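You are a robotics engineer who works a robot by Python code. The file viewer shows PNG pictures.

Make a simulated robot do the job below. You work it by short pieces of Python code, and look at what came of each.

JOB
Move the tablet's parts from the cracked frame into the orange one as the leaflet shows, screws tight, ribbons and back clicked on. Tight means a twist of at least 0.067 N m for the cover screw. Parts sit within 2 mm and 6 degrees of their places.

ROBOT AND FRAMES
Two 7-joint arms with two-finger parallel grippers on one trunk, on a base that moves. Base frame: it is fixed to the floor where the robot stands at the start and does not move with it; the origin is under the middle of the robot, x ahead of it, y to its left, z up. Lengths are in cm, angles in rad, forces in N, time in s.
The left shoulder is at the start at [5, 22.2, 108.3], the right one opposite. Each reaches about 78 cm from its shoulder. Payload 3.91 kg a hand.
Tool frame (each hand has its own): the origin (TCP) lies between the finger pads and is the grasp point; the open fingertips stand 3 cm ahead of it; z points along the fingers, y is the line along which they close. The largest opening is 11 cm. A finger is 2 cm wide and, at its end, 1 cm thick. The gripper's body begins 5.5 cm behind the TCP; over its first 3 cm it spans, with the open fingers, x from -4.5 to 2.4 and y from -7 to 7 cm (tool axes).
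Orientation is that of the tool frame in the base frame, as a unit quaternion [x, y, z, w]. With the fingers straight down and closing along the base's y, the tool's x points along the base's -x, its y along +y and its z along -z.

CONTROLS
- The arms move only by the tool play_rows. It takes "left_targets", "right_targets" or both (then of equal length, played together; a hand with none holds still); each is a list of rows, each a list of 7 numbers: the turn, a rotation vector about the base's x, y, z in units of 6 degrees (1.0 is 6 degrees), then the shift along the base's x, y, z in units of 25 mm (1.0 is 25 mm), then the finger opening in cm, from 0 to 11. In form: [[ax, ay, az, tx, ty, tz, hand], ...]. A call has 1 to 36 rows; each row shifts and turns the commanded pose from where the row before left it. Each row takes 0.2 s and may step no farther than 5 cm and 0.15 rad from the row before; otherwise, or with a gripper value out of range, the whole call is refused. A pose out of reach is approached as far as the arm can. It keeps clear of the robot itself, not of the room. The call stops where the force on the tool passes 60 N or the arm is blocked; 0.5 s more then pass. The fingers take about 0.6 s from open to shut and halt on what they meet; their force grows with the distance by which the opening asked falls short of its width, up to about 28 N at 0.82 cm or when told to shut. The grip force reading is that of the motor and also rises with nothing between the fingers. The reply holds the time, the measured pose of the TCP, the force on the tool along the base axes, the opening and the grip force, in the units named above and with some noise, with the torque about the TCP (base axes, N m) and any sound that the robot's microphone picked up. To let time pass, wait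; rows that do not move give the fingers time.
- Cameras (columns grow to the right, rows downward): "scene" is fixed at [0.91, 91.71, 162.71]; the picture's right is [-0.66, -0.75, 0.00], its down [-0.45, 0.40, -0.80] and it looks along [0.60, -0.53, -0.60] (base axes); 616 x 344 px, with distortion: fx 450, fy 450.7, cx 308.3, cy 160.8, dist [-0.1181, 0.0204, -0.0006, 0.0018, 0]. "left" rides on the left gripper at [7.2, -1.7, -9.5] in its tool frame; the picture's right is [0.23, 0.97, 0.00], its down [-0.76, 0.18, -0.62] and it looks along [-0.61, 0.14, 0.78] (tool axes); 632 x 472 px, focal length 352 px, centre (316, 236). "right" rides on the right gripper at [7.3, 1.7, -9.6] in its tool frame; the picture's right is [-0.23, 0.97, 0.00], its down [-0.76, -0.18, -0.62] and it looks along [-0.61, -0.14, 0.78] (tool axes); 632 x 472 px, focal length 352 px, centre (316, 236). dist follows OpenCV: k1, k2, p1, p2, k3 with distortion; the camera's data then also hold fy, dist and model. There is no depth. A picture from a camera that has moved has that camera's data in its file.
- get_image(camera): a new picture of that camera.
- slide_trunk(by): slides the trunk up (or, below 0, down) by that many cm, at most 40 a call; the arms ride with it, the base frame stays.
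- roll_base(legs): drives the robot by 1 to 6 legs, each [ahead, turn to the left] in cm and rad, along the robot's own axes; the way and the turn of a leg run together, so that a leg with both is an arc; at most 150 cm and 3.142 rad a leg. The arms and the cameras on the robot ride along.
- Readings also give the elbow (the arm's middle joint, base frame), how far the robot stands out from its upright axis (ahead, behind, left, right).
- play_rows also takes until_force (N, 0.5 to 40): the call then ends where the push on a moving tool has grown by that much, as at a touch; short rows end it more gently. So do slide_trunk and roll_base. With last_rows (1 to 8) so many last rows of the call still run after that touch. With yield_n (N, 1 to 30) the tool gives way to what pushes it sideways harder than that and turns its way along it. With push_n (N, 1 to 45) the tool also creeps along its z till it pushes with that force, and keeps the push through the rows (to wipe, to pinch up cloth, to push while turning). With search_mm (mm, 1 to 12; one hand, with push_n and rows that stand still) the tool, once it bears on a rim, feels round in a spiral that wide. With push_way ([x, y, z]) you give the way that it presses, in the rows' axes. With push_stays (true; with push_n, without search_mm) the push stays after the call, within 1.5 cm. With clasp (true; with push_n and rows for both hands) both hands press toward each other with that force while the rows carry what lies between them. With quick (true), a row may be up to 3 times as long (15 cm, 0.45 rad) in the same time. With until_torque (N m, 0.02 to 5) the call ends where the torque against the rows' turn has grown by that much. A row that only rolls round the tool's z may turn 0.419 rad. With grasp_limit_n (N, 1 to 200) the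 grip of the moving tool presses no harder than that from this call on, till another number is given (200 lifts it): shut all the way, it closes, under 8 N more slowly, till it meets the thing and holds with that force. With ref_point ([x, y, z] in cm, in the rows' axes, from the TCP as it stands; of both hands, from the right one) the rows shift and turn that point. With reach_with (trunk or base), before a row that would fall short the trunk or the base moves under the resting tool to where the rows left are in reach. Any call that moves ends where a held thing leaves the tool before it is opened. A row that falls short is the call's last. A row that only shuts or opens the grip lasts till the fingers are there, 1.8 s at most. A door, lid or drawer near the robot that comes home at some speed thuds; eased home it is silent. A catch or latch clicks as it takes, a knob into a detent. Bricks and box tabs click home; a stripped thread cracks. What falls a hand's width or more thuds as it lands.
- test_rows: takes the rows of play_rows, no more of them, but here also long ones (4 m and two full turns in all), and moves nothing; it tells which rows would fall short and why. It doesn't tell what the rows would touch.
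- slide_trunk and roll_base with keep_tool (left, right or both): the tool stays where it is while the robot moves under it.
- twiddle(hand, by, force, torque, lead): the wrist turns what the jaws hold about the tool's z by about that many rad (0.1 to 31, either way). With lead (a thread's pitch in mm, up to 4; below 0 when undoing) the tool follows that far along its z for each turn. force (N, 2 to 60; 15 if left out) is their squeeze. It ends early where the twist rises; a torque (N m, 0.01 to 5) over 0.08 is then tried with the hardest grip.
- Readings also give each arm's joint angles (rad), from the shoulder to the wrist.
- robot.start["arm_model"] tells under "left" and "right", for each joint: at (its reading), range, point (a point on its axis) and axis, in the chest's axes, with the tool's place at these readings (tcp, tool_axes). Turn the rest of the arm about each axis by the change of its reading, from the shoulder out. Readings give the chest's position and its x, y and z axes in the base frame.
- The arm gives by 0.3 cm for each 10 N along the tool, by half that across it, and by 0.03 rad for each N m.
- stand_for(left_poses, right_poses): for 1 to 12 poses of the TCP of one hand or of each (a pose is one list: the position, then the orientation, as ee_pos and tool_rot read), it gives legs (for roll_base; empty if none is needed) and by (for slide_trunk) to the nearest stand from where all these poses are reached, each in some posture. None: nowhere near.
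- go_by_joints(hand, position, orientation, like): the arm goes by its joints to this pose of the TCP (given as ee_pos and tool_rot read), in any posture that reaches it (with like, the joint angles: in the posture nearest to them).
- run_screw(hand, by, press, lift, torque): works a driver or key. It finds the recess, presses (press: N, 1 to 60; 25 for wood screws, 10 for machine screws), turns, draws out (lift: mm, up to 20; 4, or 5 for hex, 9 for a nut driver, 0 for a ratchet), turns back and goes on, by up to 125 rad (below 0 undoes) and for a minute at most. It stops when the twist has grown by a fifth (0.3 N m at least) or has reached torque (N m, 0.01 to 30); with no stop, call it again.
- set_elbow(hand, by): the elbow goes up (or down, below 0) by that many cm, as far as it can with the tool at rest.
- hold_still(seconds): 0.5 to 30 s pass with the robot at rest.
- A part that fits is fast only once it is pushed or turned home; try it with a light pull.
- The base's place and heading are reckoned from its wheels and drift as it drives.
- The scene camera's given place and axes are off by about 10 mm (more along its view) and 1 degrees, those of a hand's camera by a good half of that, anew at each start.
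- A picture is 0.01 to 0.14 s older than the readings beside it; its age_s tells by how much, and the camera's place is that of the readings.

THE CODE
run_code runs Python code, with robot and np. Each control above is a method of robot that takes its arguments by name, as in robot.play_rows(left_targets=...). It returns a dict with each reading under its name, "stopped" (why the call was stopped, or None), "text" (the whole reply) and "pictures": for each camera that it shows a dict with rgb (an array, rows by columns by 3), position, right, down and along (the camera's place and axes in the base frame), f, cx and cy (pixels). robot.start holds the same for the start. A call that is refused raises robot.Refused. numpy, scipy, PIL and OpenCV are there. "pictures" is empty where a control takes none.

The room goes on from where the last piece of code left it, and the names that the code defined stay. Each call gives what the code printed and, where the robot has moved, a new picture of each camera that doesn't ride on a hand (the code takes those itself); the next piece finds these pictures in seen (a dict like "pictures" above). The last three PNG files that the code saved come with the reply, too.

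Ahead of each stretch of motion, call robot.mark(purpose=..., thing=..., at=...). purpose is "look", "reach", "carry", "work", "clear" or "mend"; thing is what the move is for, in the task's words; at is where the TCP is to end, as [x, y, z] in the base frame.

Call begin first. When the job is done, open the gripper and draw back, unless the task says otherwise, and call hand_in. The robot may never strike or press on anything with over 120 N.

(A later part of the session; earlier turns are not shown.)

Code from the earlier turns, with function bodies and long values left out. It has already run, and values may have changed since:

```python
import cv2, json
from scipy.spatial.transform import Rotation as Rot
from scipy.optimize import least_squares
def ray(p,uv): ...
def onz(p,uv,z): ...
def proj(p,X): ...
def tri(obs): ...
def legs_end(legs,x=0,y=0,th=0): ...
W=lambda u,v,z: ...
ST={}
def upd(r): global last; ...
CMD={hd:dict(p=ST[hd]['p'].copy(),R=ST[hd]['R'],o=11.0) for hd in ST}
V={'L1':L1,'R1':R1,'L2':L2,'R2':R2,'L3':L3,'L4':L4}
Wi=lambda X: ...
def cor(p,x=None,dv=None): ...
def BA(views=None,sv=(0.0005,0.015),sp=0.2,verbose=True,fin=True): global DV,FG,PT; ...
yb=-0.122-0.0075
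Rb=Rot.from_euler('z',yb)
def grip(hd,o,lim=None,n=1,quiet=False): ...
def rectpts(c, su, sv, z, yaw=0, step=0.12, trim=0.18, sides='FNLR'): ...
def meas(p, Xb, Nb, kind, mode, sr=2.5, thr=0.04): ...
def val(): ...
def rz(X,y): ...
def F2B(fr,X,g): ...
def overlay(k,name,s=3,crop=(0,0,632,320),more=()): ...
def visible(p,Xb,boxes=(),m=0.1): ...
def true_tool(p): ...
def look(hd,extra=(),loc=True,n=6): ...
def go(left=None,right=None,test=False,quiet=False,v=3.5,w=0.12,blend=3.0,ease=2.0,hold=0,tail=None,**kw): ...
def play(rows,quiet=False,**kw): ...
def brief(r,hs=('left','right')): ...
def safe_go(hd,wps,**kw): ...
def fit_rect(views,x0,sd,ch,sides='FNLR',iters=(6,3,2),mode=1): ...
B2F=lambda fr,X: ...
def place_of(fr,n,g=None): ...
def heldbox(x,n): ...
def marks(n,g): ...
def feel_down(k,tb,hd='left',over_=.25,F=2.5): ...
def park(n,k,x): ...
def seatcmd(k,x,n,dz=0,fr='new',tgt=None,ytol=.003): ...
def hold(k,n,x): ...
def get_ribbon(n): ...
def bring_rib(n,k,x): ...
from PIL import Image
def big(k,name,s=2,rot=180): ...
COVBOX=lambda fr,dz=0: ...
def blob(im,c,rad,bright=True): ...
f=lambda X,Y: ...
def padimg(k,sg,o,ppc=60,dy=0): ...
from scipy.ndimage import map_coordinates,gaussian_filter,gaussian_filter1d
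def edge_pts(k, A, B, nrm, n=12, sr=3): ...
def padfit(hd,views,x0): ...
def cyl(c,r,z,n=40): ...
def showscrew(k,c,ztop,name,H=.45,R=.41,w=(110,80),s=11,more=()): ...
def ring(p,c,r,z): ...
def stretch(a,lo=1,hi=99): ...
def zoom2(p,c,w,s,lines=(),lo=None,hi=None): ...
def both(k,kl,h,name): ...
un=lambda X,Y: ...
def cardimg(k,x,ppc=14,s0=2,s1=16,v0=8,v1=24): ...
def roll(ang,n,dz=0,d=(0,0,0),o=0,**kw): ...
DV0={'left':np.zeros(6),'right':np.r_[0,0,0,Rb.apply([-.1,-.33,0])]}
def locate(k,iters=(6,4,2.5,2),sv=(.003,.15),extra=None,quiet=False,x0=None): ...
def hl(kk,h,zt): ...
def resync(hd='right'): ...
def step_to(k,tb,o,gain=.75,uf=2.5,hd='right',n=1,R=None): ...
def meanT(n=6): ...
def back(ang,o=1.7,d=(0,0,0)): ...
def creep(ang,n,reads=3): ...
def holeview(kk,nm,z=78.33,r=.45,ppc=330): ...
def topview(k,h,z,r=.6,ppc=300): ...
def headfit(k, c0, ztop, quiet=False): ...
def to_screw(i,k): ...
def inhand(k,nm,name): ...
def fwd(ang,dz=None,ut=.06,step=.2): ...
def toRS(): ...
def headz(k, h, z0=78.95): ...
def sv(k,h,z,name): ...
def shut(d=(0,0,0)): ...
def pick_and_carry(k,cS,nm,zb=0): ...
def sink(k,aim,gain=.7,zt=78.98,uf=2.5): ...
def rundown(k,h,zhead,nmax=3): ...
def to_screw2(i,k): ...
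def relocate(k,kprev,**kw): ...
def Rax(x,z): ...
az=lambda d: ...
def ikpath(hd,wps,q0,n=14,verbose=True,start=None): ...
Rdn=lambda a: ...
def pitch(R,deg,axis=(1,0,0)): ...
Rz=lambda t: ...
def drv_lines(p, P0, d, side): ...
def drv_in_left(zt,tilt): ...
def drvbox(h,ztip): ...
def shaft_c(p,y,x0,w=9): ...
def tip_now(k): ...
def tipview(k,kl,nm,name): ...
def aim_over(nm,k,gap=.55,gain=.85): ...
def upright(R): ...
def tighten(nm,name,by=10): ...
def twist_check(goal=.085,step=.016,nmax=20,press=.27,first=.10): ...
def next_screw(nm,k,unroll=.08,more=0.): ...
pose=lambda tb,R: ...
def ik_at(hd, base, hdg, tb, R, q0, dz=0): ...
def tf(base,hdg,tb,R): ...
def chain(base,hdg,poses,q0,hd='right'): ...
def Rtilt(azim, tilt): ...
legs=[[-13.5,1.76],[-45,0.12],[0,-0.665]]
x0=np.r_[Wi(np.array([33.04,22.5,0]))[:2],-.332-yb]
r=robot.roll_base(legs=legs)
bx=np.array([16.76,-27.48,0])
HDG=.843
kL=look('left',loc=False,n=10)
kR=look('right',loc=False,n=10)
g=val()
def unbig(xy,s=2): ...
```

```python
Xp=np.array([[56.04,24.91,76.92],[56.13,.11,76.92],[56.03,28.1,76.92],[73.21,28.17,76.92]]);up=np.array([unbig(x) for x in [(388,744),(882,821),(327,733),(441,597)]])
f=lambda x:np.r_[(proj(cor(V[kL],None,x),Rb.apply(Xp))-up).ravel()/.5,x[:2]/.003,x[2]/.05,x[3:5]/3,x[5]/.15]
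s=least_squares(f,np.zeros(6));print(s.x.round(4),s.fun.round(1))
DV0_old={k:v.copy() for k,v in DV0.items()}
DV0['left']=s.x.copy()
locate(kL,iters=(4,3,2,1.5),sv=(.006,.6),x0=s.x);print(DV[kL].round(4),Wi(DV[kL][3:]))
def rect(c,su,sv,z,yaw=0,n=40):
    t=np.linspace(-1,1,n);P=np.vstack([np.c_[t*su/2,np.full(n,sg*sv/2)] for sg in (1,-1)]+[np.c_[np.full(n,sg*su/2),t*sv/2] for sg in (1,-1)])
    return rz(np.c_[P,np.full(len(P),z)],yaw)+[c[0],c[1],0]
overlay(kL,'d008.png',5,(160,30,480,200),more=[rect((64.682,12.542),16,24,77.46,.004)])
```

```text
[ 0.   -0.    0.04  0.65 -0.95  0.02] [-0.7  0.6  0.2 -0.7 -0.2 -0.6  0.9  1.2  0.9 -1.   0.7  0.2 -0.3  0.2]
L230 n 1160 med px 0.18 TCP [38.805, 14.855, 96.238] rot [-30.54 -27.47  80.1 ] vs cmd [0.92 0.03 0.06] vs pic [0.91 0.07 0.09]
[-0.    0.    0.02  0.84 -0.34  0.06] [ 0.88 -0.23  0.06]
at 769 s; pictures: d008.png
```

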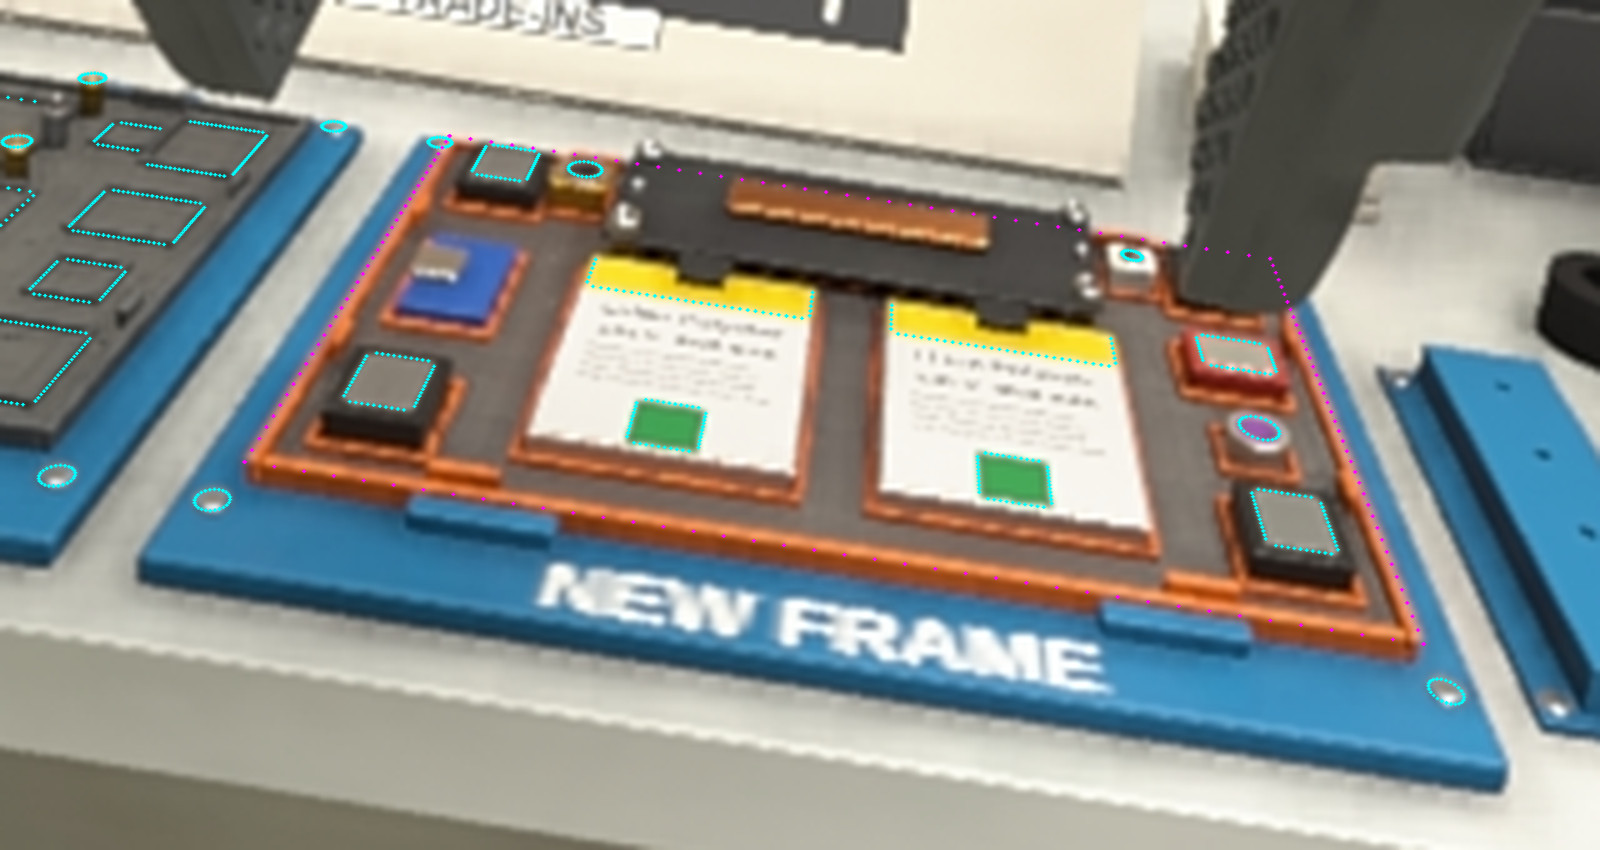

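```python
print(['%.4f'%x for x in DV[kL]])
cL=cor(V[kL])['position'].copy();DR=Rot.from_euler('z',DV[kL][2]);Dd=DV[kL][3:].copy()*[1,1,0]
o2t=lambda X:DR.apply(np.asarray(X)-cL)+cL+Dd
t2o=lambda X:DR.inv().apply(np.asarray(X)-cL-Dd)+cL
WO=lambda u,v,z:t2o(W(u,v,z))
print('base true',Wi(o2t(bx)),'back odo',Wi(WO(86.8,-52.1,80)),'frame odo',Wi(WO(64.68,12.54,80)))
RG=DR.inv()*Rdn(181.7);RP=DR.inv()*Rdn(90.2)
wpr=[(WO(79,-51,95),RG,5),(WO(86.8,-52.1,85),RG,4),(WO(86.8,-52.1,80.6),RG,4,0),(WO(86.8,-52.1,88),RG,2),(WO(82,-45,96),DR.inv()*Rdn(170),2),(WO(70,-10,96),DR.inv()*Rdn(115),2),(WO(64.7,12.5,87),RP,2),(WO(64.7,12.5,82),RP,2)]
ikpath('right',wpr,ST['right']['q'],n=22)
go(right=wpr,test=True)
go(right=wpr[:3],test=True)
```

```text
['-0.0034', '0.0014', '0.0234', '0.8381', '-0.3449', '0.0649']
base true [ 21.96 -25.42   0.  ] back odo [ 84.36 -53.27  80.  ] frame odo [63.76 11.87 80.  ]
   [ 1.86  1.76 -1.31  2.27 -1.5   1.92 -2.01] 0.0 tcp [ 71. -26. 102.] elbow [ 64. -53. 108.]
   [ 1.86  1.96 -1.33  2.24 -1.51  1.92 -2.16] 0.0 tcp [ 72. -32. 101.] elbow [ 60. -57. 106.]
   [ 1.85  2.11 -1.36  2.16 -1.54  1.92 -2.33] 0.0 tcp [ 74. -37.  99.] elbow [ 56. -59. 105.]
   [ 1.84  2.22 -1.39  2.04 -1.58  1.92 -2.49] 0.0 tcp [ 75. -43.  97.] elbow [ 53. -61. 104.]
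   [ 1.81  2.29 -1.41  1.88 -1.63  1.92 -2.64] 0.0 tcp [ 76. -49.  96.] elbow [ 51. -61. 104.]
   [ 1.81  2.26 -1.53  1.7  -1.7   1.82 -2.76] 0.0 tcp [ 79. -52.  92.] elbow [ 52. -61. 104.]
   [ 1.85  2.18 -1.7   1.52 -1.73  1.66 -2.83] 0.0 tcp [ 83. -53.  87.] elbow [ 55. -60. 104.]
   [ 1.91  2.12 -1.91  1.38 -1.73  1.49 -2.88] 0.0 tcp [ 84. -53.  82.] elbow [ 56. -59. 103.]
   [ 1.87  2.12 -1.77  1.41 -1.73  1.61 -2.87] 0.0 tcp [ 84. -53.  86.] elbow [ 56. -59. 104.]
   [ 1.85  2.13 -1.61  1.56 -1.72  1.77 -2.7 ] 0.0 tcp [ 83. -51.  91.] elbow [ 56. -59. 104.]
   [ 1.85  2.12 -1.5   1.72 -1.68  1.9  -2.42] 0.0 tcp [ 80. -47.  95.] elbow [ 56. -59. 105.]
   [ 1.87  2.07 -1.5   1.87 -1.61  1.93 -2.05] 0.0 tcp [ 78. -41.  96.] elbow [ 57. -59. 105.]
   [ 1.88  1.98 -1.54  1.99 -1.55  1.9  -1.67] 0.0 tcp [ 76. -36.  96.] elbow [ 60. -57. 106.]
   [ 1.87  1.84 -1.57  2.06 -1.51  1.86 -1.3 ] 0.0 tcp [ 75. -30.  96.] elbow [ 63. -55. 107.]
   [ 1.85  1.67 -1.6   2.08 -1.47  1.81 -0.95] 0.0 tcp [ 73. -24.  96.] elbow [ 66. -51. 108.]
   [ 1.83  1.48 -1.61  2.06 -1.45  1.75 -0.62] 0.0 tcp [ 71. -18.  96.] elbow [ 69. -46. 110.]
   [ 1.81  1.28 -1.63  1.99 -1.43  1.7  -0.33] 0.0 tcp [ 69. -12.  96.] elbow [ 71. -41. 111.]
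   [ 1.77  1.09 -1.65  1.88 -1.46  1.63 -0.13] 0.0 tcp [68. -7. 94.] elbow [ 71. -35. 111.]
   [ 1.71  0.9  -1.67  1.74 -1.48  1.57  0.01] 0.0 tcp [66. -1. 92.] elbow [ 71. -29. 111.]
   [ 1.66  0.71 -1.68  1.54 -1.5   1.52  0.11] 0.0 tcp [65.  5. 90.] elbow [ 70. -24. 110.]
   [ 1.61  0.51 -1.69  1.3  -1.51  1.48  0.18] 0.0 tcp [64. 10. 88.] elbow [ 67. -18. 109.]
   [ 1.51  0.43 -1.72  1.18 -1.56  1.38  0.17] 0.0 tcp [64. 12. 82.] elbow [ 66. -16. 106.]
41 rows; every row is in reach
17 rows; every row is in reach
at 769 s; pictures: scene
```

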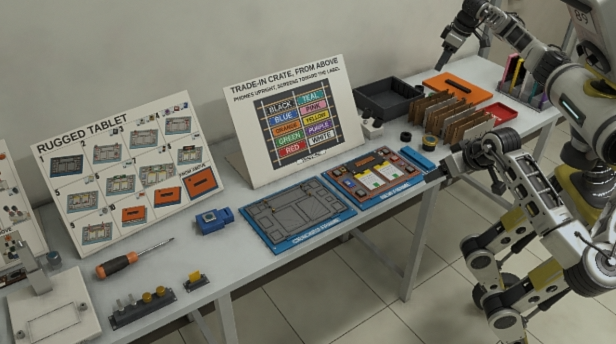

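```python
robot.mark(purpose='reach',thing='orange back',at=WO(86.8,-52.1,80.5).round(1).tolist())
r=safe_go('right',[(WO(75,-38,101),DR.inv()*Rtilt(8,6),5.5),(WO(80,-51.5,94),RG,5)])
print(Wi(np.array(r['right_elbow'])),ST['right']['q'])
k1=look('right',loc=False,n=10);big(k1,'d009.png',2,180)
```

```text
right read [ 77.53 -52.65  94.12] F [ 0.7 -0.1 -0.9] T [0.02, 0.02, 0.03] open 4.96 gf 0.1 t 771.9
[ 49.79 -62.01 111.48] [ 1.44  2.33 -1.41  1.74 -1.47  1.62 -2.76]
at 772 s; pictures: scene, d009.png
```

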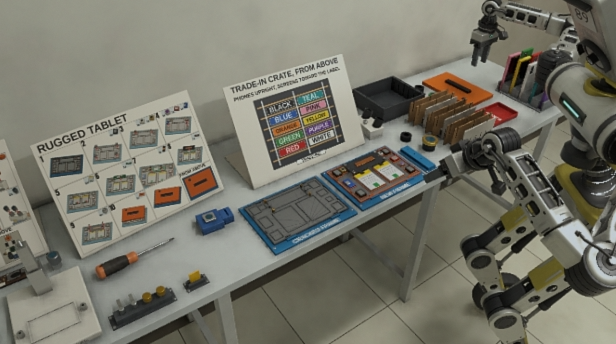

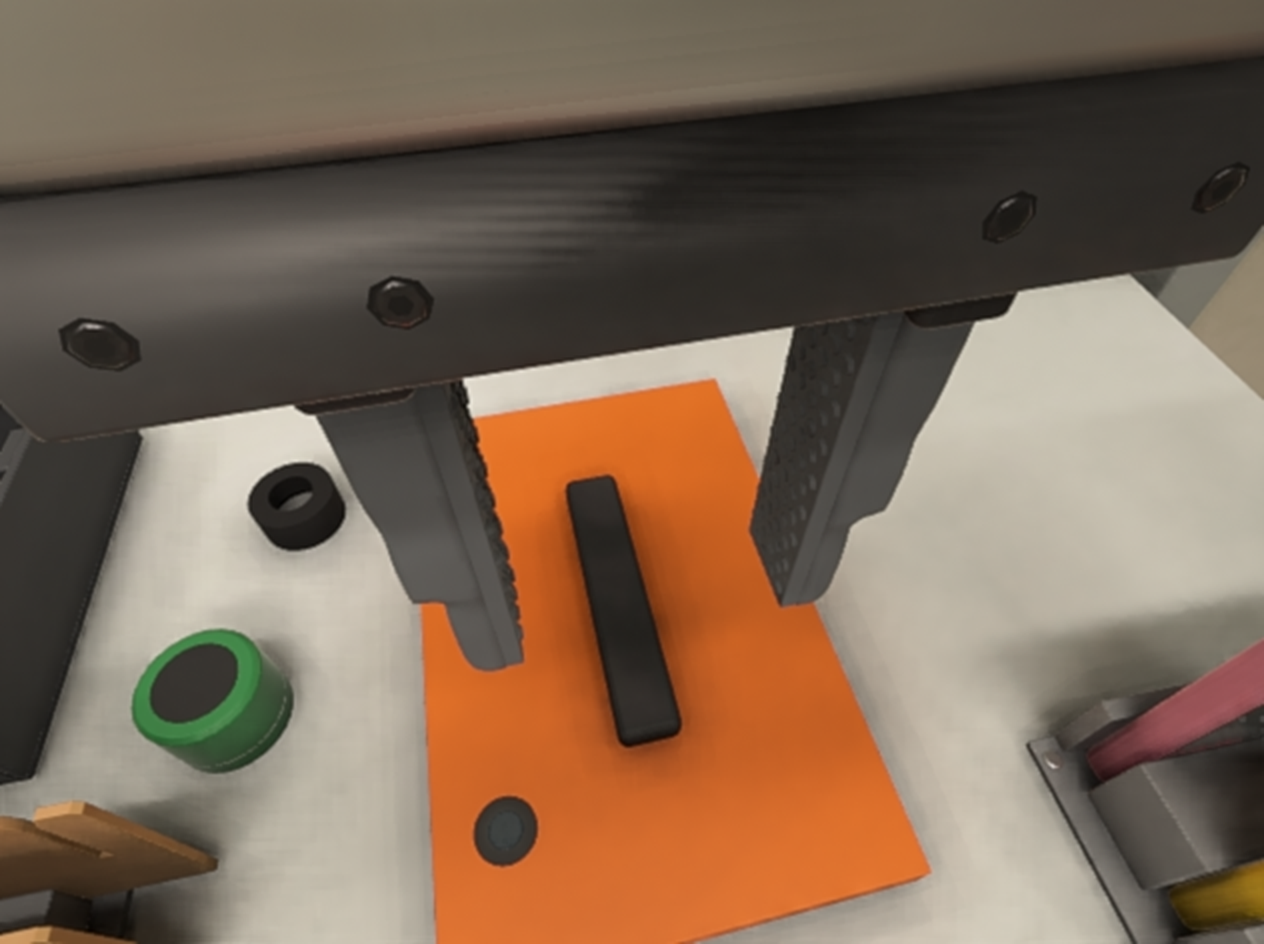

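```python
def ocam(k):
    # camera of view k in true (bench-fixed) frame, by the drift
    p=cor(V[k]);q=dict(p);q['position']=o2t(p['position'])
    for a in ('right','down','along'): q[a]=DR.apply(p[a])
    q['cache']=V[k].setdefault('cache',{});return q
P1=ocam(k1);PR=ocam(kR)
for z in (77.3,77.6,78):
    print(z,[Wi(onz(P1,unbig(x),z)).round(2).tolist() for x in [(715,379),(930,871),(506,831),(434,900),(422,610)]],Wi(onz(PR,unbig((1132,621)),z)).round(2),Wi(onz(PR,unbig((1264,870)),z)).round(2))
print('foot',Wi(onz(PR,unbig((1126,637)),76.05)))
print(tri([(P1,unbig((296,492))),(PR,unbig((1054,645)))]),tri([(P1,unbig((194,682))),(PR,unbig((1078,770)))]))
Image.fromarray(V[k1]['rgb']).rotate(180).crop((240,220,400,400)).resize((1120,1260),Image.BICUBIC).save('d010.png')
Image.fromarray(V[kR]['rgb']).rotate(180).crop((540,295,632,400)).resize((920,1050),Image.BICUBIC).save('d011.png')
```

```text
77.3 [[99.46, -59.95, 77.3], [75.46, -60.66, 77.3], [79.42, -46.97, 77.3], [77.83, -44.5, 77.3], [88.49, -44.26, 77.3]] [ 98.84 -44.09  77.3 ] [ 83.47 -44.17  77.3 ]
77.6 [[99.16, -59.84, 77.6], [75.44, -60.54, 77.6], [79.35, -47.0, 77.6], [77.78, -44.56, 77.6], [88.32, -44.32, 77.6]] [ 98.52 -43.89  77.6 ] [ 83.28 -43.96  77.6 ]
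78 [[98.76, -59.69, 78.0], [75.41, -60.38, 78.0], [79.25, -47.05, 78.0], [77.71, -44.65, 78.0], [88.09, -44.41, 78.0]] [ 98.09 -43.62  78.  ] [ 83.03 -43.7   78.  ]
foot [ 98.67 -44.07  76.05]
(array([ 89.81, -50.7 ,  77.72]), [0.04462818985277765, 0.04462818985281827]) (array([ 80.43, -47.5 ,  79.44]), [0.04388640048268322, 0.04388640048266339])
at 772 s; pictures: d010.png, d011.png
```

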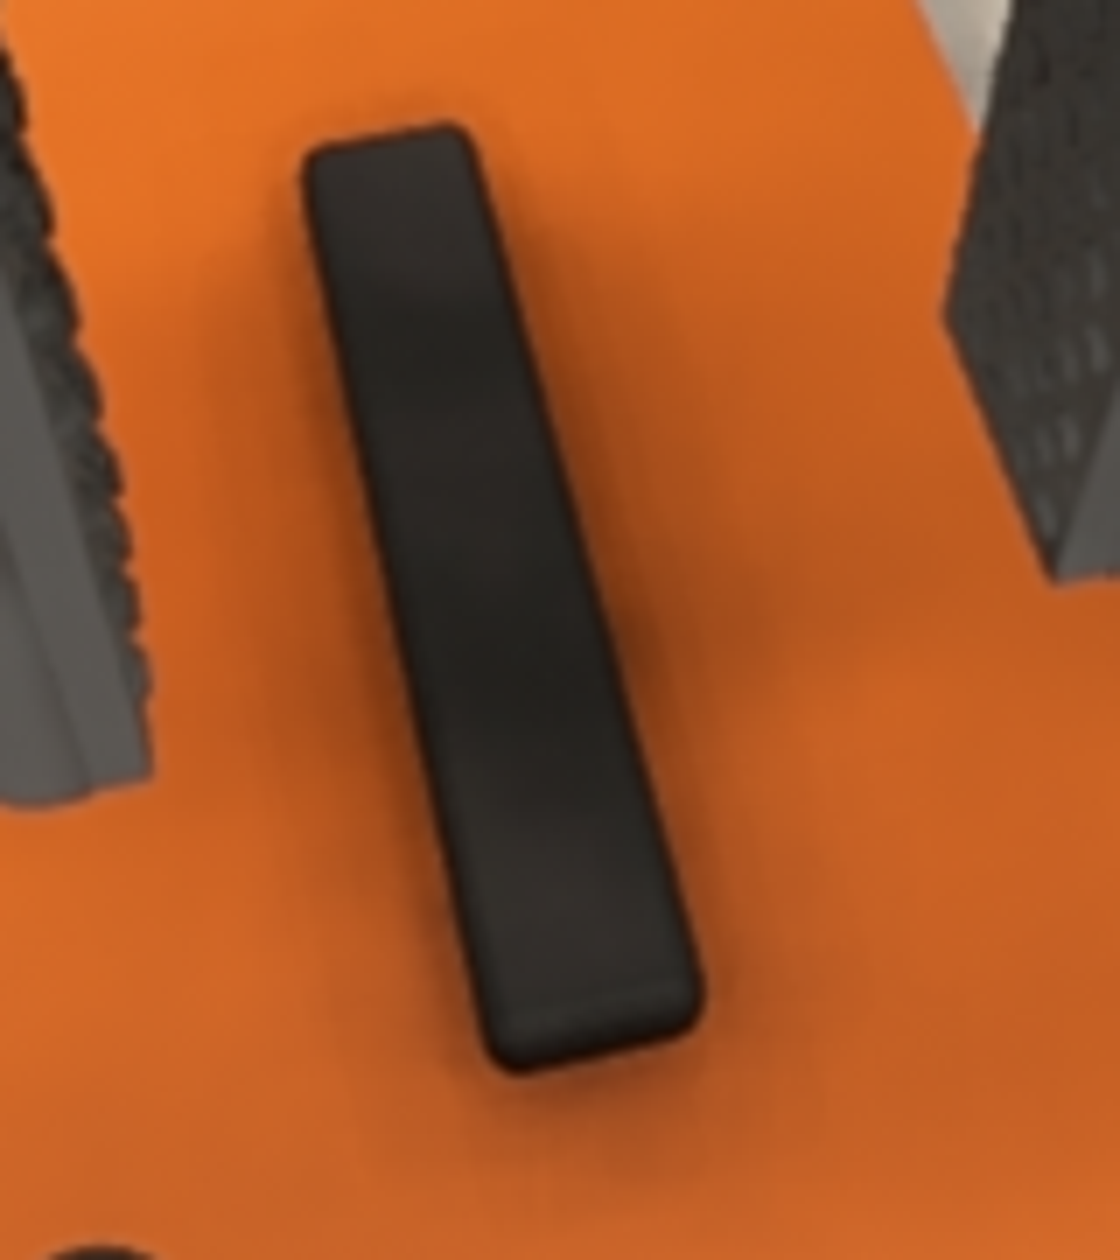

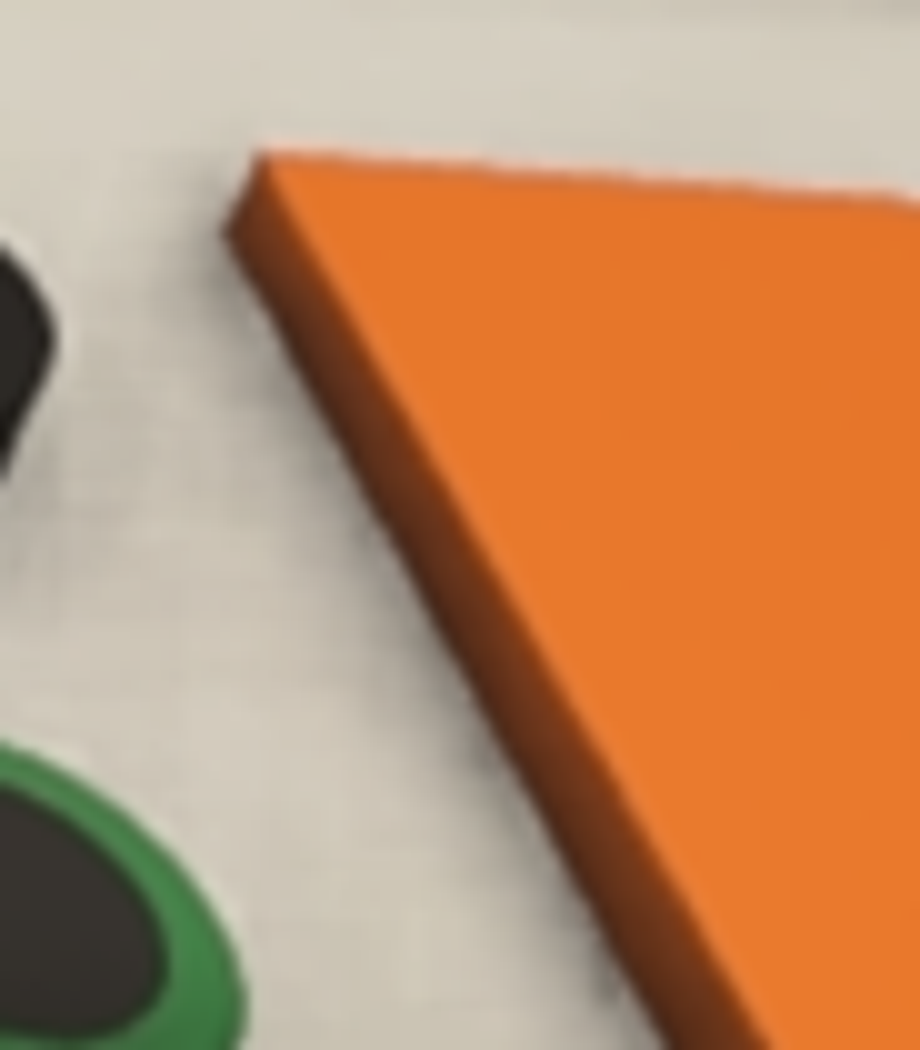

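```python
def backpts(x,Lb=None):
    # x: u,v,yaw,ztop,L,W ; long axis along u at yaw 0
    return rectpts(np.array(x[:2]),x[4],x[5],x[3],x[2],step=.4,trim=.5)
_X,_N=rectpts(np.zeros(2),24,16,0,0,step=.4,trim=.6);BU=_X[:,:2]/[24,16];BN=_N
def backX(x): return rz(np.c_[BU*[x[4],x[5]],np.full(len(BU),x[3])],x[2])+[x[0],x[1],0],rz(BN,x[2])
def fitback(views,x,srs=(8,4,2.5),pri=None):
    for sr in srs:
        X,N_=backX(x);D=[]
        for p,sel in views:
            uv,nn,ok=meas(p,X,N_,'or',1,sr,.1);ok&=visible(p,X,m=.25)&sel;D.append((p,ok,uv[ok],nn[ok]))
        def f(x):
            X,_=backX(x);return np.r_[np.concatenate([((proj(p,Rb.apply(X[ok]))-uv)*nn).sum(1) for p,ok,uv,nn in D])/.4,pri(x) if pri else []]
        s=least_squares(f,x,loss='cauchy');x=s.x
    print([int(d[1].sum()) for d in D],'med',np.median(abs(s.fun))*.4,np.round(x,3).tolist());return x
allb=np.ones(len(BU),bool)
for z in (77.3,77.45,77.6):
    xb=fitback([(P1,allb)],np.array([87.15,-52.25,.03,z,23.9,16]),pri=lambda x:[(x[3]-z)/.001])
xb=fitback([(P1,allb)],np.array([87.15,-52.25,.03,77.45,23.9,16]),pri=lambda x:[(x[3]-77.45)/.001])
c10=lambda x:np.array([631,471])-(np.array([240,220])+(np.array(x,float)+.5)/7-.5)
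for z in (77.45,78.0,78.3,78.6):
    print(z,[Wi(onz(P1,c10(x),z)).round(2).tolist() for x in [(385,135),(595,1055),(590,1000),(305,190),(478,160),(480,1000),(700,960)]])
print(Wi(true_tool(P1)[0]),np.degrees(Wi((true_tool(P1)[1]*Rdn(180).inv()).as_rotvec())),Wi(o2t(CMD['right']['p'])),Wi(P1['position']))
```

```text
[108] med 0.04431695448980188 [87.159, -52.274, 0.031, 77.3, 24.139, 16.074]
[108] med 0.04431788911222836 [87.08, -52.261, 0.031, 77.45, 24.003, 15.983]
[108] med 0.04431810367570242 [87.001, -52.248, 0.031, 77.6, 23.866, 15.892]
[108] med 0.04431788911222836 [87.08, -52.261, 0.031, 77.45, 24.003, 15.983]
77.45 [[93.92, -52.21, 77.45], [81.36, -52.42, 77.45], [81.93, -52.48, 77.45], [93.2, -51.01, 77.45], [93.25, -53.38, 77.45], [82.16, -51.34, 77.45], [82.12, -53.73, 77.45]]
78.0 [[93.49, -52.17, 78.0], [81.19, -52.37, 78.0], [81.75, -52.43, 78.0], [92.79, -50.99, 78.0], [92.83, -53.31, 78.0], [81.97, -51.31, 78.0], [81.93, -53.66, 78.0]]
78.3 [[93.25, -52.14, 78.3], [81.1, -52.34, 78.3], [81.65, -52.41, 78.3], [92.56, -50.98, 78.3], [92.61, -53.27, 78.3], [81.87, -51.3, 78.3], [81.83, -53.62, 78.3]]
78.6 [[93.02, -52.12, 78.6], [81.01, -52.31, 78.6], [81.55, -52.38, 78.6], [92.33, -50.97, 78.6], [92.38, -53.23, 78.6], [81.77, -51.28, 78.6], [81.73, -53.57, 78.6]]
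[ 80.1  -51.72  94.04] [-0.2  -0.01  1.7 ] [ 80.  -51.5  94. ] [ 73.2  -50.03 103.82]
at 772 s; pictures: none, as the robot has not moved
```

```python
def relO(k,tb,R):
    tp,tR=true_tool(ocam(k));c=V[k]['cmd']
    return c[0]+DR.inv().apply(Rb.apply(tb)-tp),DR.inv()*R*tR.inv()*DR*c[1]
RGt=Rdn(180+np.degrees(.031))
pg,Rg=relO(k1,np.array([86.91,-52.205,80.95]),RGt)
robot.mark(purpose='reach',thing='orange back',at=(pg-[0,0,.3]).round(1).tolist())
r=safe_go('right',[(pg+[0,0,4.5],Rg,4.4,3),(pg,Rg,4.2)],v=2.8)
print(Wi(np.array(r['right_elbow'])),ST['right']['q'])
k2=look('right',loc=False,n=10);big(k2,'d012.png',2,180)
P2=ocam(k2);print(Wi(true_tool(P2)[0]),np.degrees(Wi((true_tool(P2)[1]*Rdn(180).inv()).as_rotvec())))
xb2=fitback([(P2,allb)],xb.copy(),pri=lambda x:[(x[4]-24)/.001,(x[5]-16)/.001])
```

```text
right read [ 84.36 -53.07  80.89] F [ 0.6 -0.  -0.2] T [0.01, 0.01, 0.03] open 4.27 gf 0.0 t 774.0
[ 57.14 -58.94 108.38] [ 1.53  2.06 -1.85  1.37 -1.48  1.27 -2.88]
[ 86.94 -52.04  80.92] [ 0.29 -0.1   1.81]
[0] med 3.5099461115351005e-07 [63.86, -52.976, 0.03, 77.482, 24.0, 16.0]
at 774 s; pictures: scene, d012.png
```

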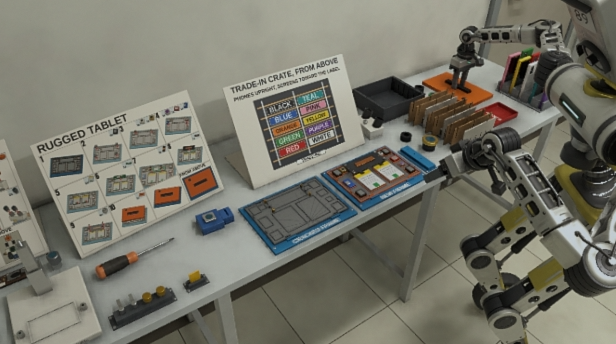

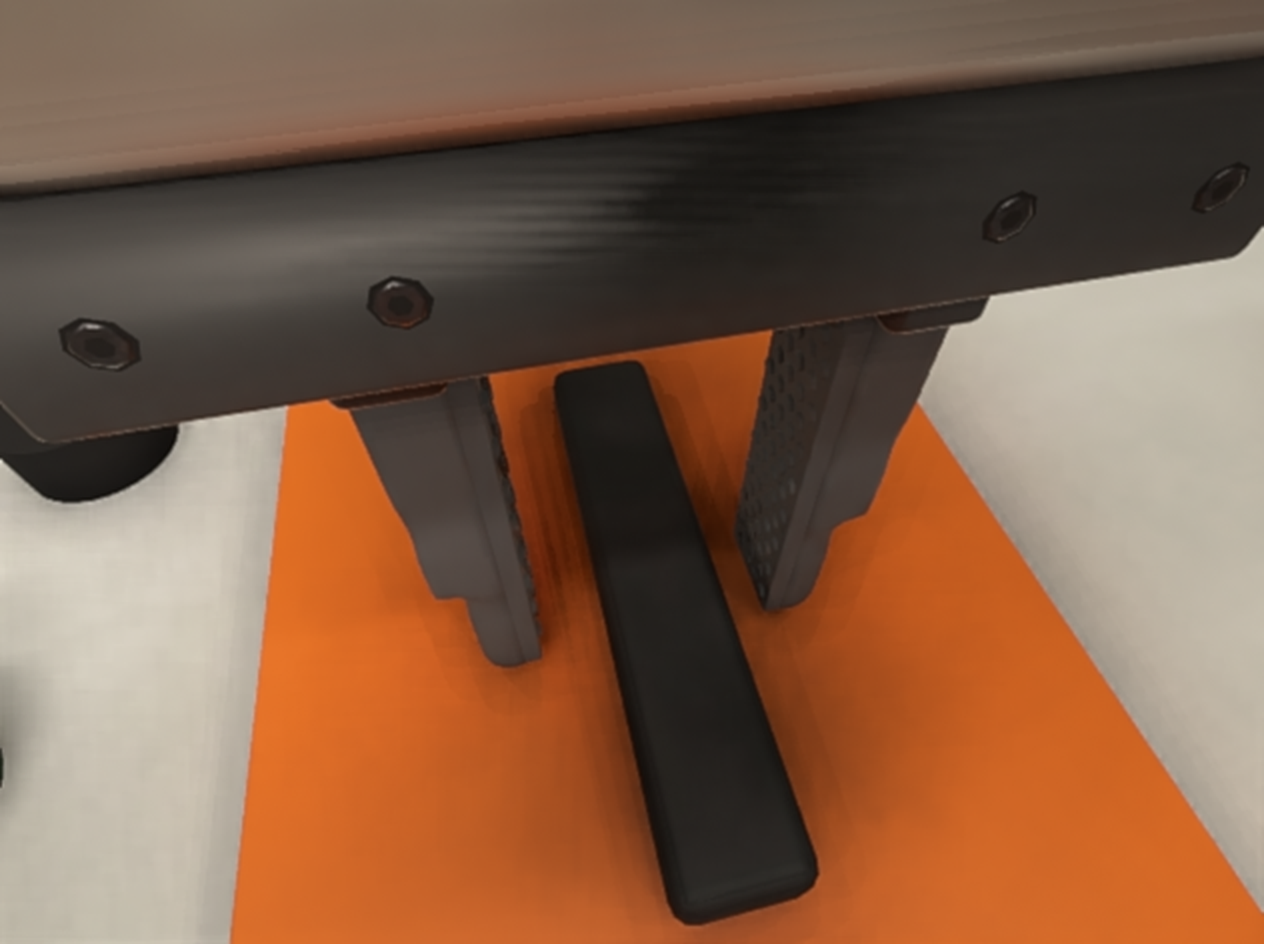

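```python
from skimage import measure as _m
```

```text
Traceback (most recent call last):
  File "code228", line 1, in <module>
    from skimage import measure as _m
ModuleNotFoundError: No module named 'skimage'
at 774 s; pictures: none, as the robot has not moved
```

```python
def barpts(p,seed,excl=None):
    R_=gaussian_filter(p['rgb'][...,0].astype(float)-p['rgb'][...,2],.5)
    m=(R_<45).astype(np.uint8);m=cv2.morphologyEx(m,cv2.MORPH_OPEN,np.ones((3,3),np.uint8))
    if excl is not None: m[excl]=0
    n,lab=cv2.connectedComponents(m);mm=(lab==lab[int(seed[1]),int(seed[0])]).astype(np.uint8)
    c=max(cv2.findContours(mm,cv2.RETR_EXTERNAL,cv2.CHAIN_APPROX_NONE)[0],key=len)[:,0].astype(float)
    from scipy.ndimage import gaussian_filter1d as g1
    cs=g1(c,2,axis=0,mode='wrap');t=np.roll(cs,-1,0)-np.roll(cs,1,0);t/=np.linalg.norm(t,axis=1)[:,None];nn=np.c_[t[:,1],-t[:,0]]
    if ((cs-cs.mean(0))*nn).sum()<0: nn=-nn
    s=np.arange(-4,4.01,.1);lum=p['rgb'][...,0].astype(float)
    pr=map_coordinates(lum,[cs[:,1,None]+s*nn[:,1,None],cs[:,0,None]+s*nn[:,0,None]],order=1)
    gr=g1(pr,6,axis=1,order=1);i=np.argmax(gr[:,12:-12],1)+12;ok=gr[np.arange(len(i)),i]>1.2
    return (cs+s[i][:,None]*nn)[ok][::2]
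def raybox(o,d,h):
    # least distance between rays and a box of half sizes h (centre 0)
    t=np.full(len(d),-(o@d.T).mean());t=-(d@o)
    lo=t-12;hi=t+12;F=lambda t:(lambda q:np.linalg.norm(np.maximum(q,0),axis=1)+np.minimum(q.max(1),0))(np.abs(o+d*t[:,None])-h)
    for i in range(40):
        a=lo+(hi-lo)*.382;b=lo+(hi-lo)*.618;m=F(a)<F(b);hi=np.where(m,b,hi);lo=np.where(m,lo,a)
    return F((lo+hi)/2)
def barres(p,uv,c,Rk,bp):
    # c: centre of back top (base frame), Rk: back frame (x long, z up); bp: a,b,ztop,zbot,r
    o=Rk.inv().apply(p['position']-c)-[0,0,(bp[2]+bp[3])/2];d=Rk.inv().apply(ray(p,uv));d/=np.linalg.norm(d,axis=1)[:,None]
    return (raybox(o,d,np.array([bp[0],bp[1],(bp[2]-bp[3])/2])-bp[4])-bp[4])/np.linalg.norm(o)*352
b1=barpts(P1,unbig((620,600)));b2=barpts(P2,unbig((680,640)));print(len(b1),len(b2))
xb2=fitback([(P2,allb)],xb.copy(),pri=lambda x:[(x[0]-87.08)/.01,(x[4]-24)/.001,(x[5]-16)/.001])
fr=lambda x:(W(x[0],x[1],x[3]),Rb*Rot.from_euler('z',x[2]))
def f(y):
    x2=xb2.copy();x2[0]=y[5]
    return np.r_[barres(P1,b1,*fr(xb),y[:5]),barres(P2,b2,*fr(x2),y[:5])]/.3
s=least_squares(f,[5.76,1.1,1.2,0,.25,87.08],loss='cauchy',diff_step=None,x_scale=.1);print(s.x.round(3).tolist(),np.median(abs(s.fun))*.3);BP=s.x[:5].copy();xb2[0]=s.x[5]
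tp,tR=true_tool(P2);print('back top centre in tool',tR.inv().apply(fr(xb2)[0]-tp).round(3).tolist(),np.degrees((tR.inv()*fr(xb2)[1]*Rot.from_euler('y',np.pi)).as_rotvec()))
```

```text
151 313
[46] med 0.06703371466592357 [87.08, -52.272, 0.03, 77.498, 24.0, 16.0]
[5.919, 1.206, 1.169, 0.142, 0.435, 87.078] 0.10968852895904521
back top centre in tool [-0.127, -0.252, 3.425] [0.29 0.1  0.07]
at 774 s; pictures: none, as the robot has not moved
```

```python
d=DR.inv().apply(Rb.apply([-.02,-.17,-.24]))
r=play({'right':[[0,0,0,*(d/2.5),3.4]]},until_force=4)
r=grip('right',0,lim=200,n=1)
r=robot.hold_still(seconds=.5);upd(r);brief(r,['right']);print(r['right_mean force']);F0=np.array(r['right_mean force'])
k3=look('right',loc=False,n=10);big(k3,'d013.png',2,180);P3=ocam(k3)
xb3=fitback([(P3,allb)],xb2.copy(),pri=lambda x:[(x[0]-87.08)/.01,(x[4]-24)/.001,(x[5]-16)/.001])
tp,tR=true_tool(P3);print(Wi(tp),'back top centre in tool',tR.inv().apply(fr(xb3)[0]-tp).round(3).tolist(),np.degrees((tR.inv()*fr(xb3)[1]*Rot.from_euler('y',np.pi)).as_rotvec()))
```

```text
right read [ 84.22 -53.44  80.63] F [ 0.5 -0.4 -0.1] T [0.02, -0.03, -0.04] open 3.39 gf 0.1 t 774.7
right read [ 84.22 -53.42  80.63] F [-0.2  0.4 -0.1] T [0.08, 0.01, 0.03] open 2.34 gf 28.4 t 775.3
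right read [ 84.22 -53.42  80.63] F [-1.2  0.6  0.4] T [0.0, -0.01, -0.01] open 2.34 gf 27.5 t 775.8
[-0.25, 0.34, 0.05]
[53] med 0.14791065521285598 [87.08, -52.141, 0.028, 77.457, 24.0, 16.0]
[ 86.94 -52.19  80.57] back top centre in tool [-0.145, 0.023, 3.117] [ 0.39 -0.03  0.16]
at 776 s; pictures: scene, d013.png
```

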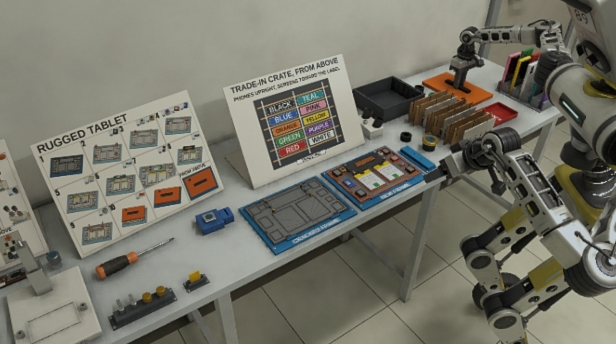

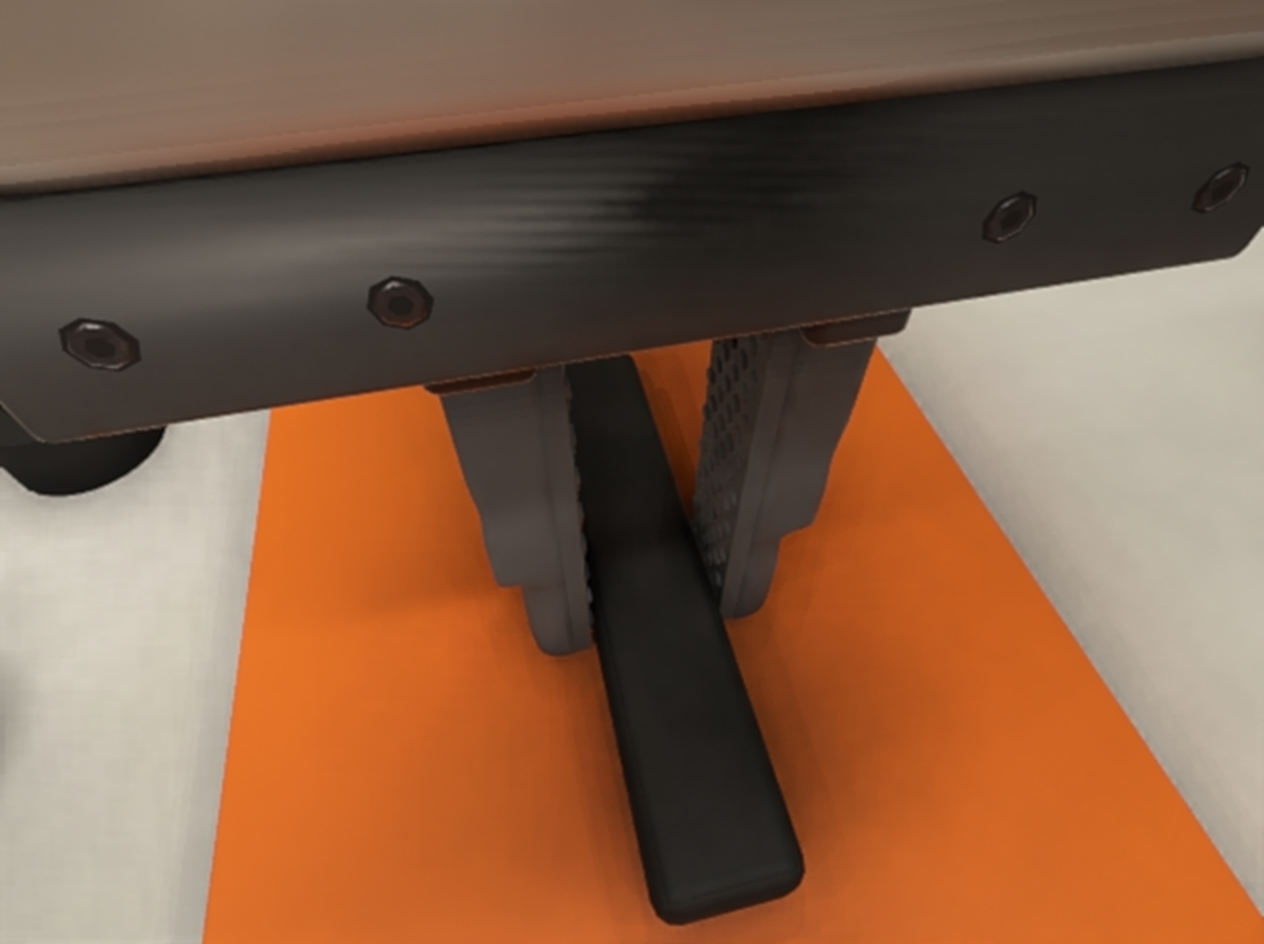

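```python
X,e=tri([(P1,unbig((82,803))),(PR,unbig((1170,822)))]);print('divider top',Wi(X),e)
print('phones',[Wi(onz(ocam(k1),unbig((1264,640)),z)) for z in (80,85,90)])
# in-hand pose of the back
Rin=tR.inv()*fr(xb3)[1];pin=tR.inv().apply(fr(xb3)[0]-tp)
Rback_t=Rb*Rot.from_euler('z',.004-np.pi/2)      # back turned 90 deg clockwise
print('window would be at',Wi(Rback_t.apply([-7.7,5.4,0])))
Rtool_t=Rback_t*Rin.inv();ptool_t=W(64.682,12.542,84)-Rtool_t.apply(pin);print(Wi(ptool_t))
ph,Rh=relO(k3,Wi(ptool_t),Rtool_t);print(Wi(ph),np.degrees((Rh*RP.inv()).as_rotvec()))
p0=CMD['right']['p'].copy();R0_=CMD['right']['R']
wpc=[(p0+[0,0,8],R0_,0,2),(WO(85.5,-50,95.5),R0_,0,4),(WO(69,-8,95.5),DR.inv()*Rdn(108),0,6),(WO(65,9,91),Rh,0,3),(ph,Rh,0)]
_=ikpath('right',wpc,ST['right']['q'],n=16)
t=go(right=wpc,test=True,v=2.8,w=.1)
```

```text
divider top [ 80.56 -37.08  84.21] [0.02736210092913428, 0.02736210092913614]
phones [array([ 79.74, -74.9 ,  80.  ]), array([ 78.37, -69.68,  85.  ]), array([ 77.  , -64.46,  90.  ])]
window would be at [5.37 7.72 0.  ]
[64.64 12.68 87.12]
[63.57 12.05 87.22] [-0.02 -0.19  0.2 ]
   [ 1.49  2.09 -1.67  1.4  -1.5   1.41 -2.87] 0.0 tcp [ 84. -53.  86.] elbow [ 56. -59. 109.]
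   [ 1.45  2.11 -1.49  1.45 -1.51  1.56 -2.84] 0.0 tcp [ 84. -53.  91.] elbow [ 56. -60. 110.]
   [ 1.43  2.12 -1.35  1.55 -1.5   1.68 -2.72] 0.0 tcp [ 83. -50.  95.] elbow [ 56. -60. 111.]
   [ 1.43  2.11 -1.31  1.71 -1.48  1.69 -2.38] 0.0 tcp [ 81. -45.  96.] elbow [ 56. -59. 111.]
   [ 1.42  2.06 -1.29  1.84 -1.46  1.69 -2.06] 0.0 tcp [ 79. -40.  96.] elbow [ 57. -59. 111.]
   [ 1.41  1.99 -1.26  1.94 -1.45  1.7  -1.73] 0.0 tcp [ 77. -36.  96.] elbow [ 59. -58. 111.]
   [ 1.4   1.88 -1.23  2.01 -1.45  1.71 -1.4 ] 0.0 tcp [ 76. -31.  96.] elbow [ 62. -56. 110.]
   [ 1.4   1.74 -1.2   2.06 -1.45  1.73 -1.08] 0.0 tcp [ 74. -26.  96.] elbow [ 64. -53. 110.]
   [ 1.4   1.58 -1.18  2.06 -1.47  1.76 -0.77] 0.0 tcp [ 72. -21.  96.] elbow [ 67. -49. 109.]
   [ 1.42  1.41 -1.18  2.04 -1.49  1.79 -0.48] 0.0 tcp [ 70. -16.  96.] elbow [ 69. -44. 108.]
   [ 1.43  1.23 -1.2   1.98 -1.52  1.81 -0.21] 0.0 tcp [ 69. -11.  95.] elbow [ 71. -39. 107.]
   [ 1.44  1.06 -1.23  1.89 -1.56  1.81 -0.02] 0.0 tcp [67. -6. 95.] elbow [ 71. -34. 107.]
   [ 1.44  0.89 -1.26  1.76 -1.61  1.79  0.09] 0.0 tcp [66. -1. 94.] elbow [ 71. -29. 106.]
   [ 1.44  0.73 -1.29  1.59 -1.67  1.76  0.17] 0.0 tcp [65.  3. 92.] elbow [ 70. -24. 106.]
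   [ 1.44  0.57 -1.32  1.4  -1.71  1.73  0.23] 0.0 tcp [64.  8. 91.] elbow [ 68. -20. 105.]
   [ 1.41  0.43 -1.36  1.2  -1.76  1.65  0.17] 0.0 tcp [64. 12. 87.] elbow [ 66. -17. 104.]
32 rows; every row is in reach
at 776 s; pictures: scene
```

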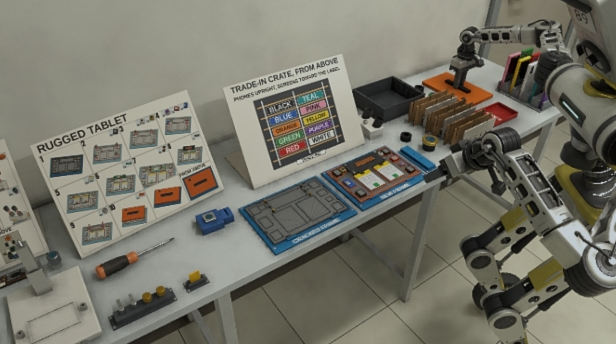

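```python
wpc=[(p0+[0,0,10.5],R0_,0,2),(WO(84.5,-46,94),DR.inv()*Rdn(174),0,4),(WO(68.5,-8,94),DR.inv()*Rdn(106),0,6),(WO(65,9,90),Rh,0,3),(ph,Rh,0)]
robot.mark(purpose='carry',thing='orange back',at=(ph-[0,0,5]).round(1).tolist())
r=safe_go('right',wpc,v=2.8,w=.1,hold=2)
print(r.get('right_mean force'),ST['right']['q'],Wi(np.array(r['right_elbow'])))
k4=look('right',loc=False,n=10);big(k4,'d014.png',2,180)
l4=look('left',loc=False,n=12);big(l4,'d015.png',2,180)
```

```text
right read [63.58 12.05 87.08] F [-0.5  0.9 -1. ] T [0.0, 0.03, 0.01] open 2.34 gf 28.1 t 782.6
[-0.1, -0.21, -1.69] [ 1.43  0.43 -1.39  1.22 -1.74  1.63  0.18] [ 66.34 -16.77 104.58]
at 783 s; pictures: scene, d014.png, d015.png
```

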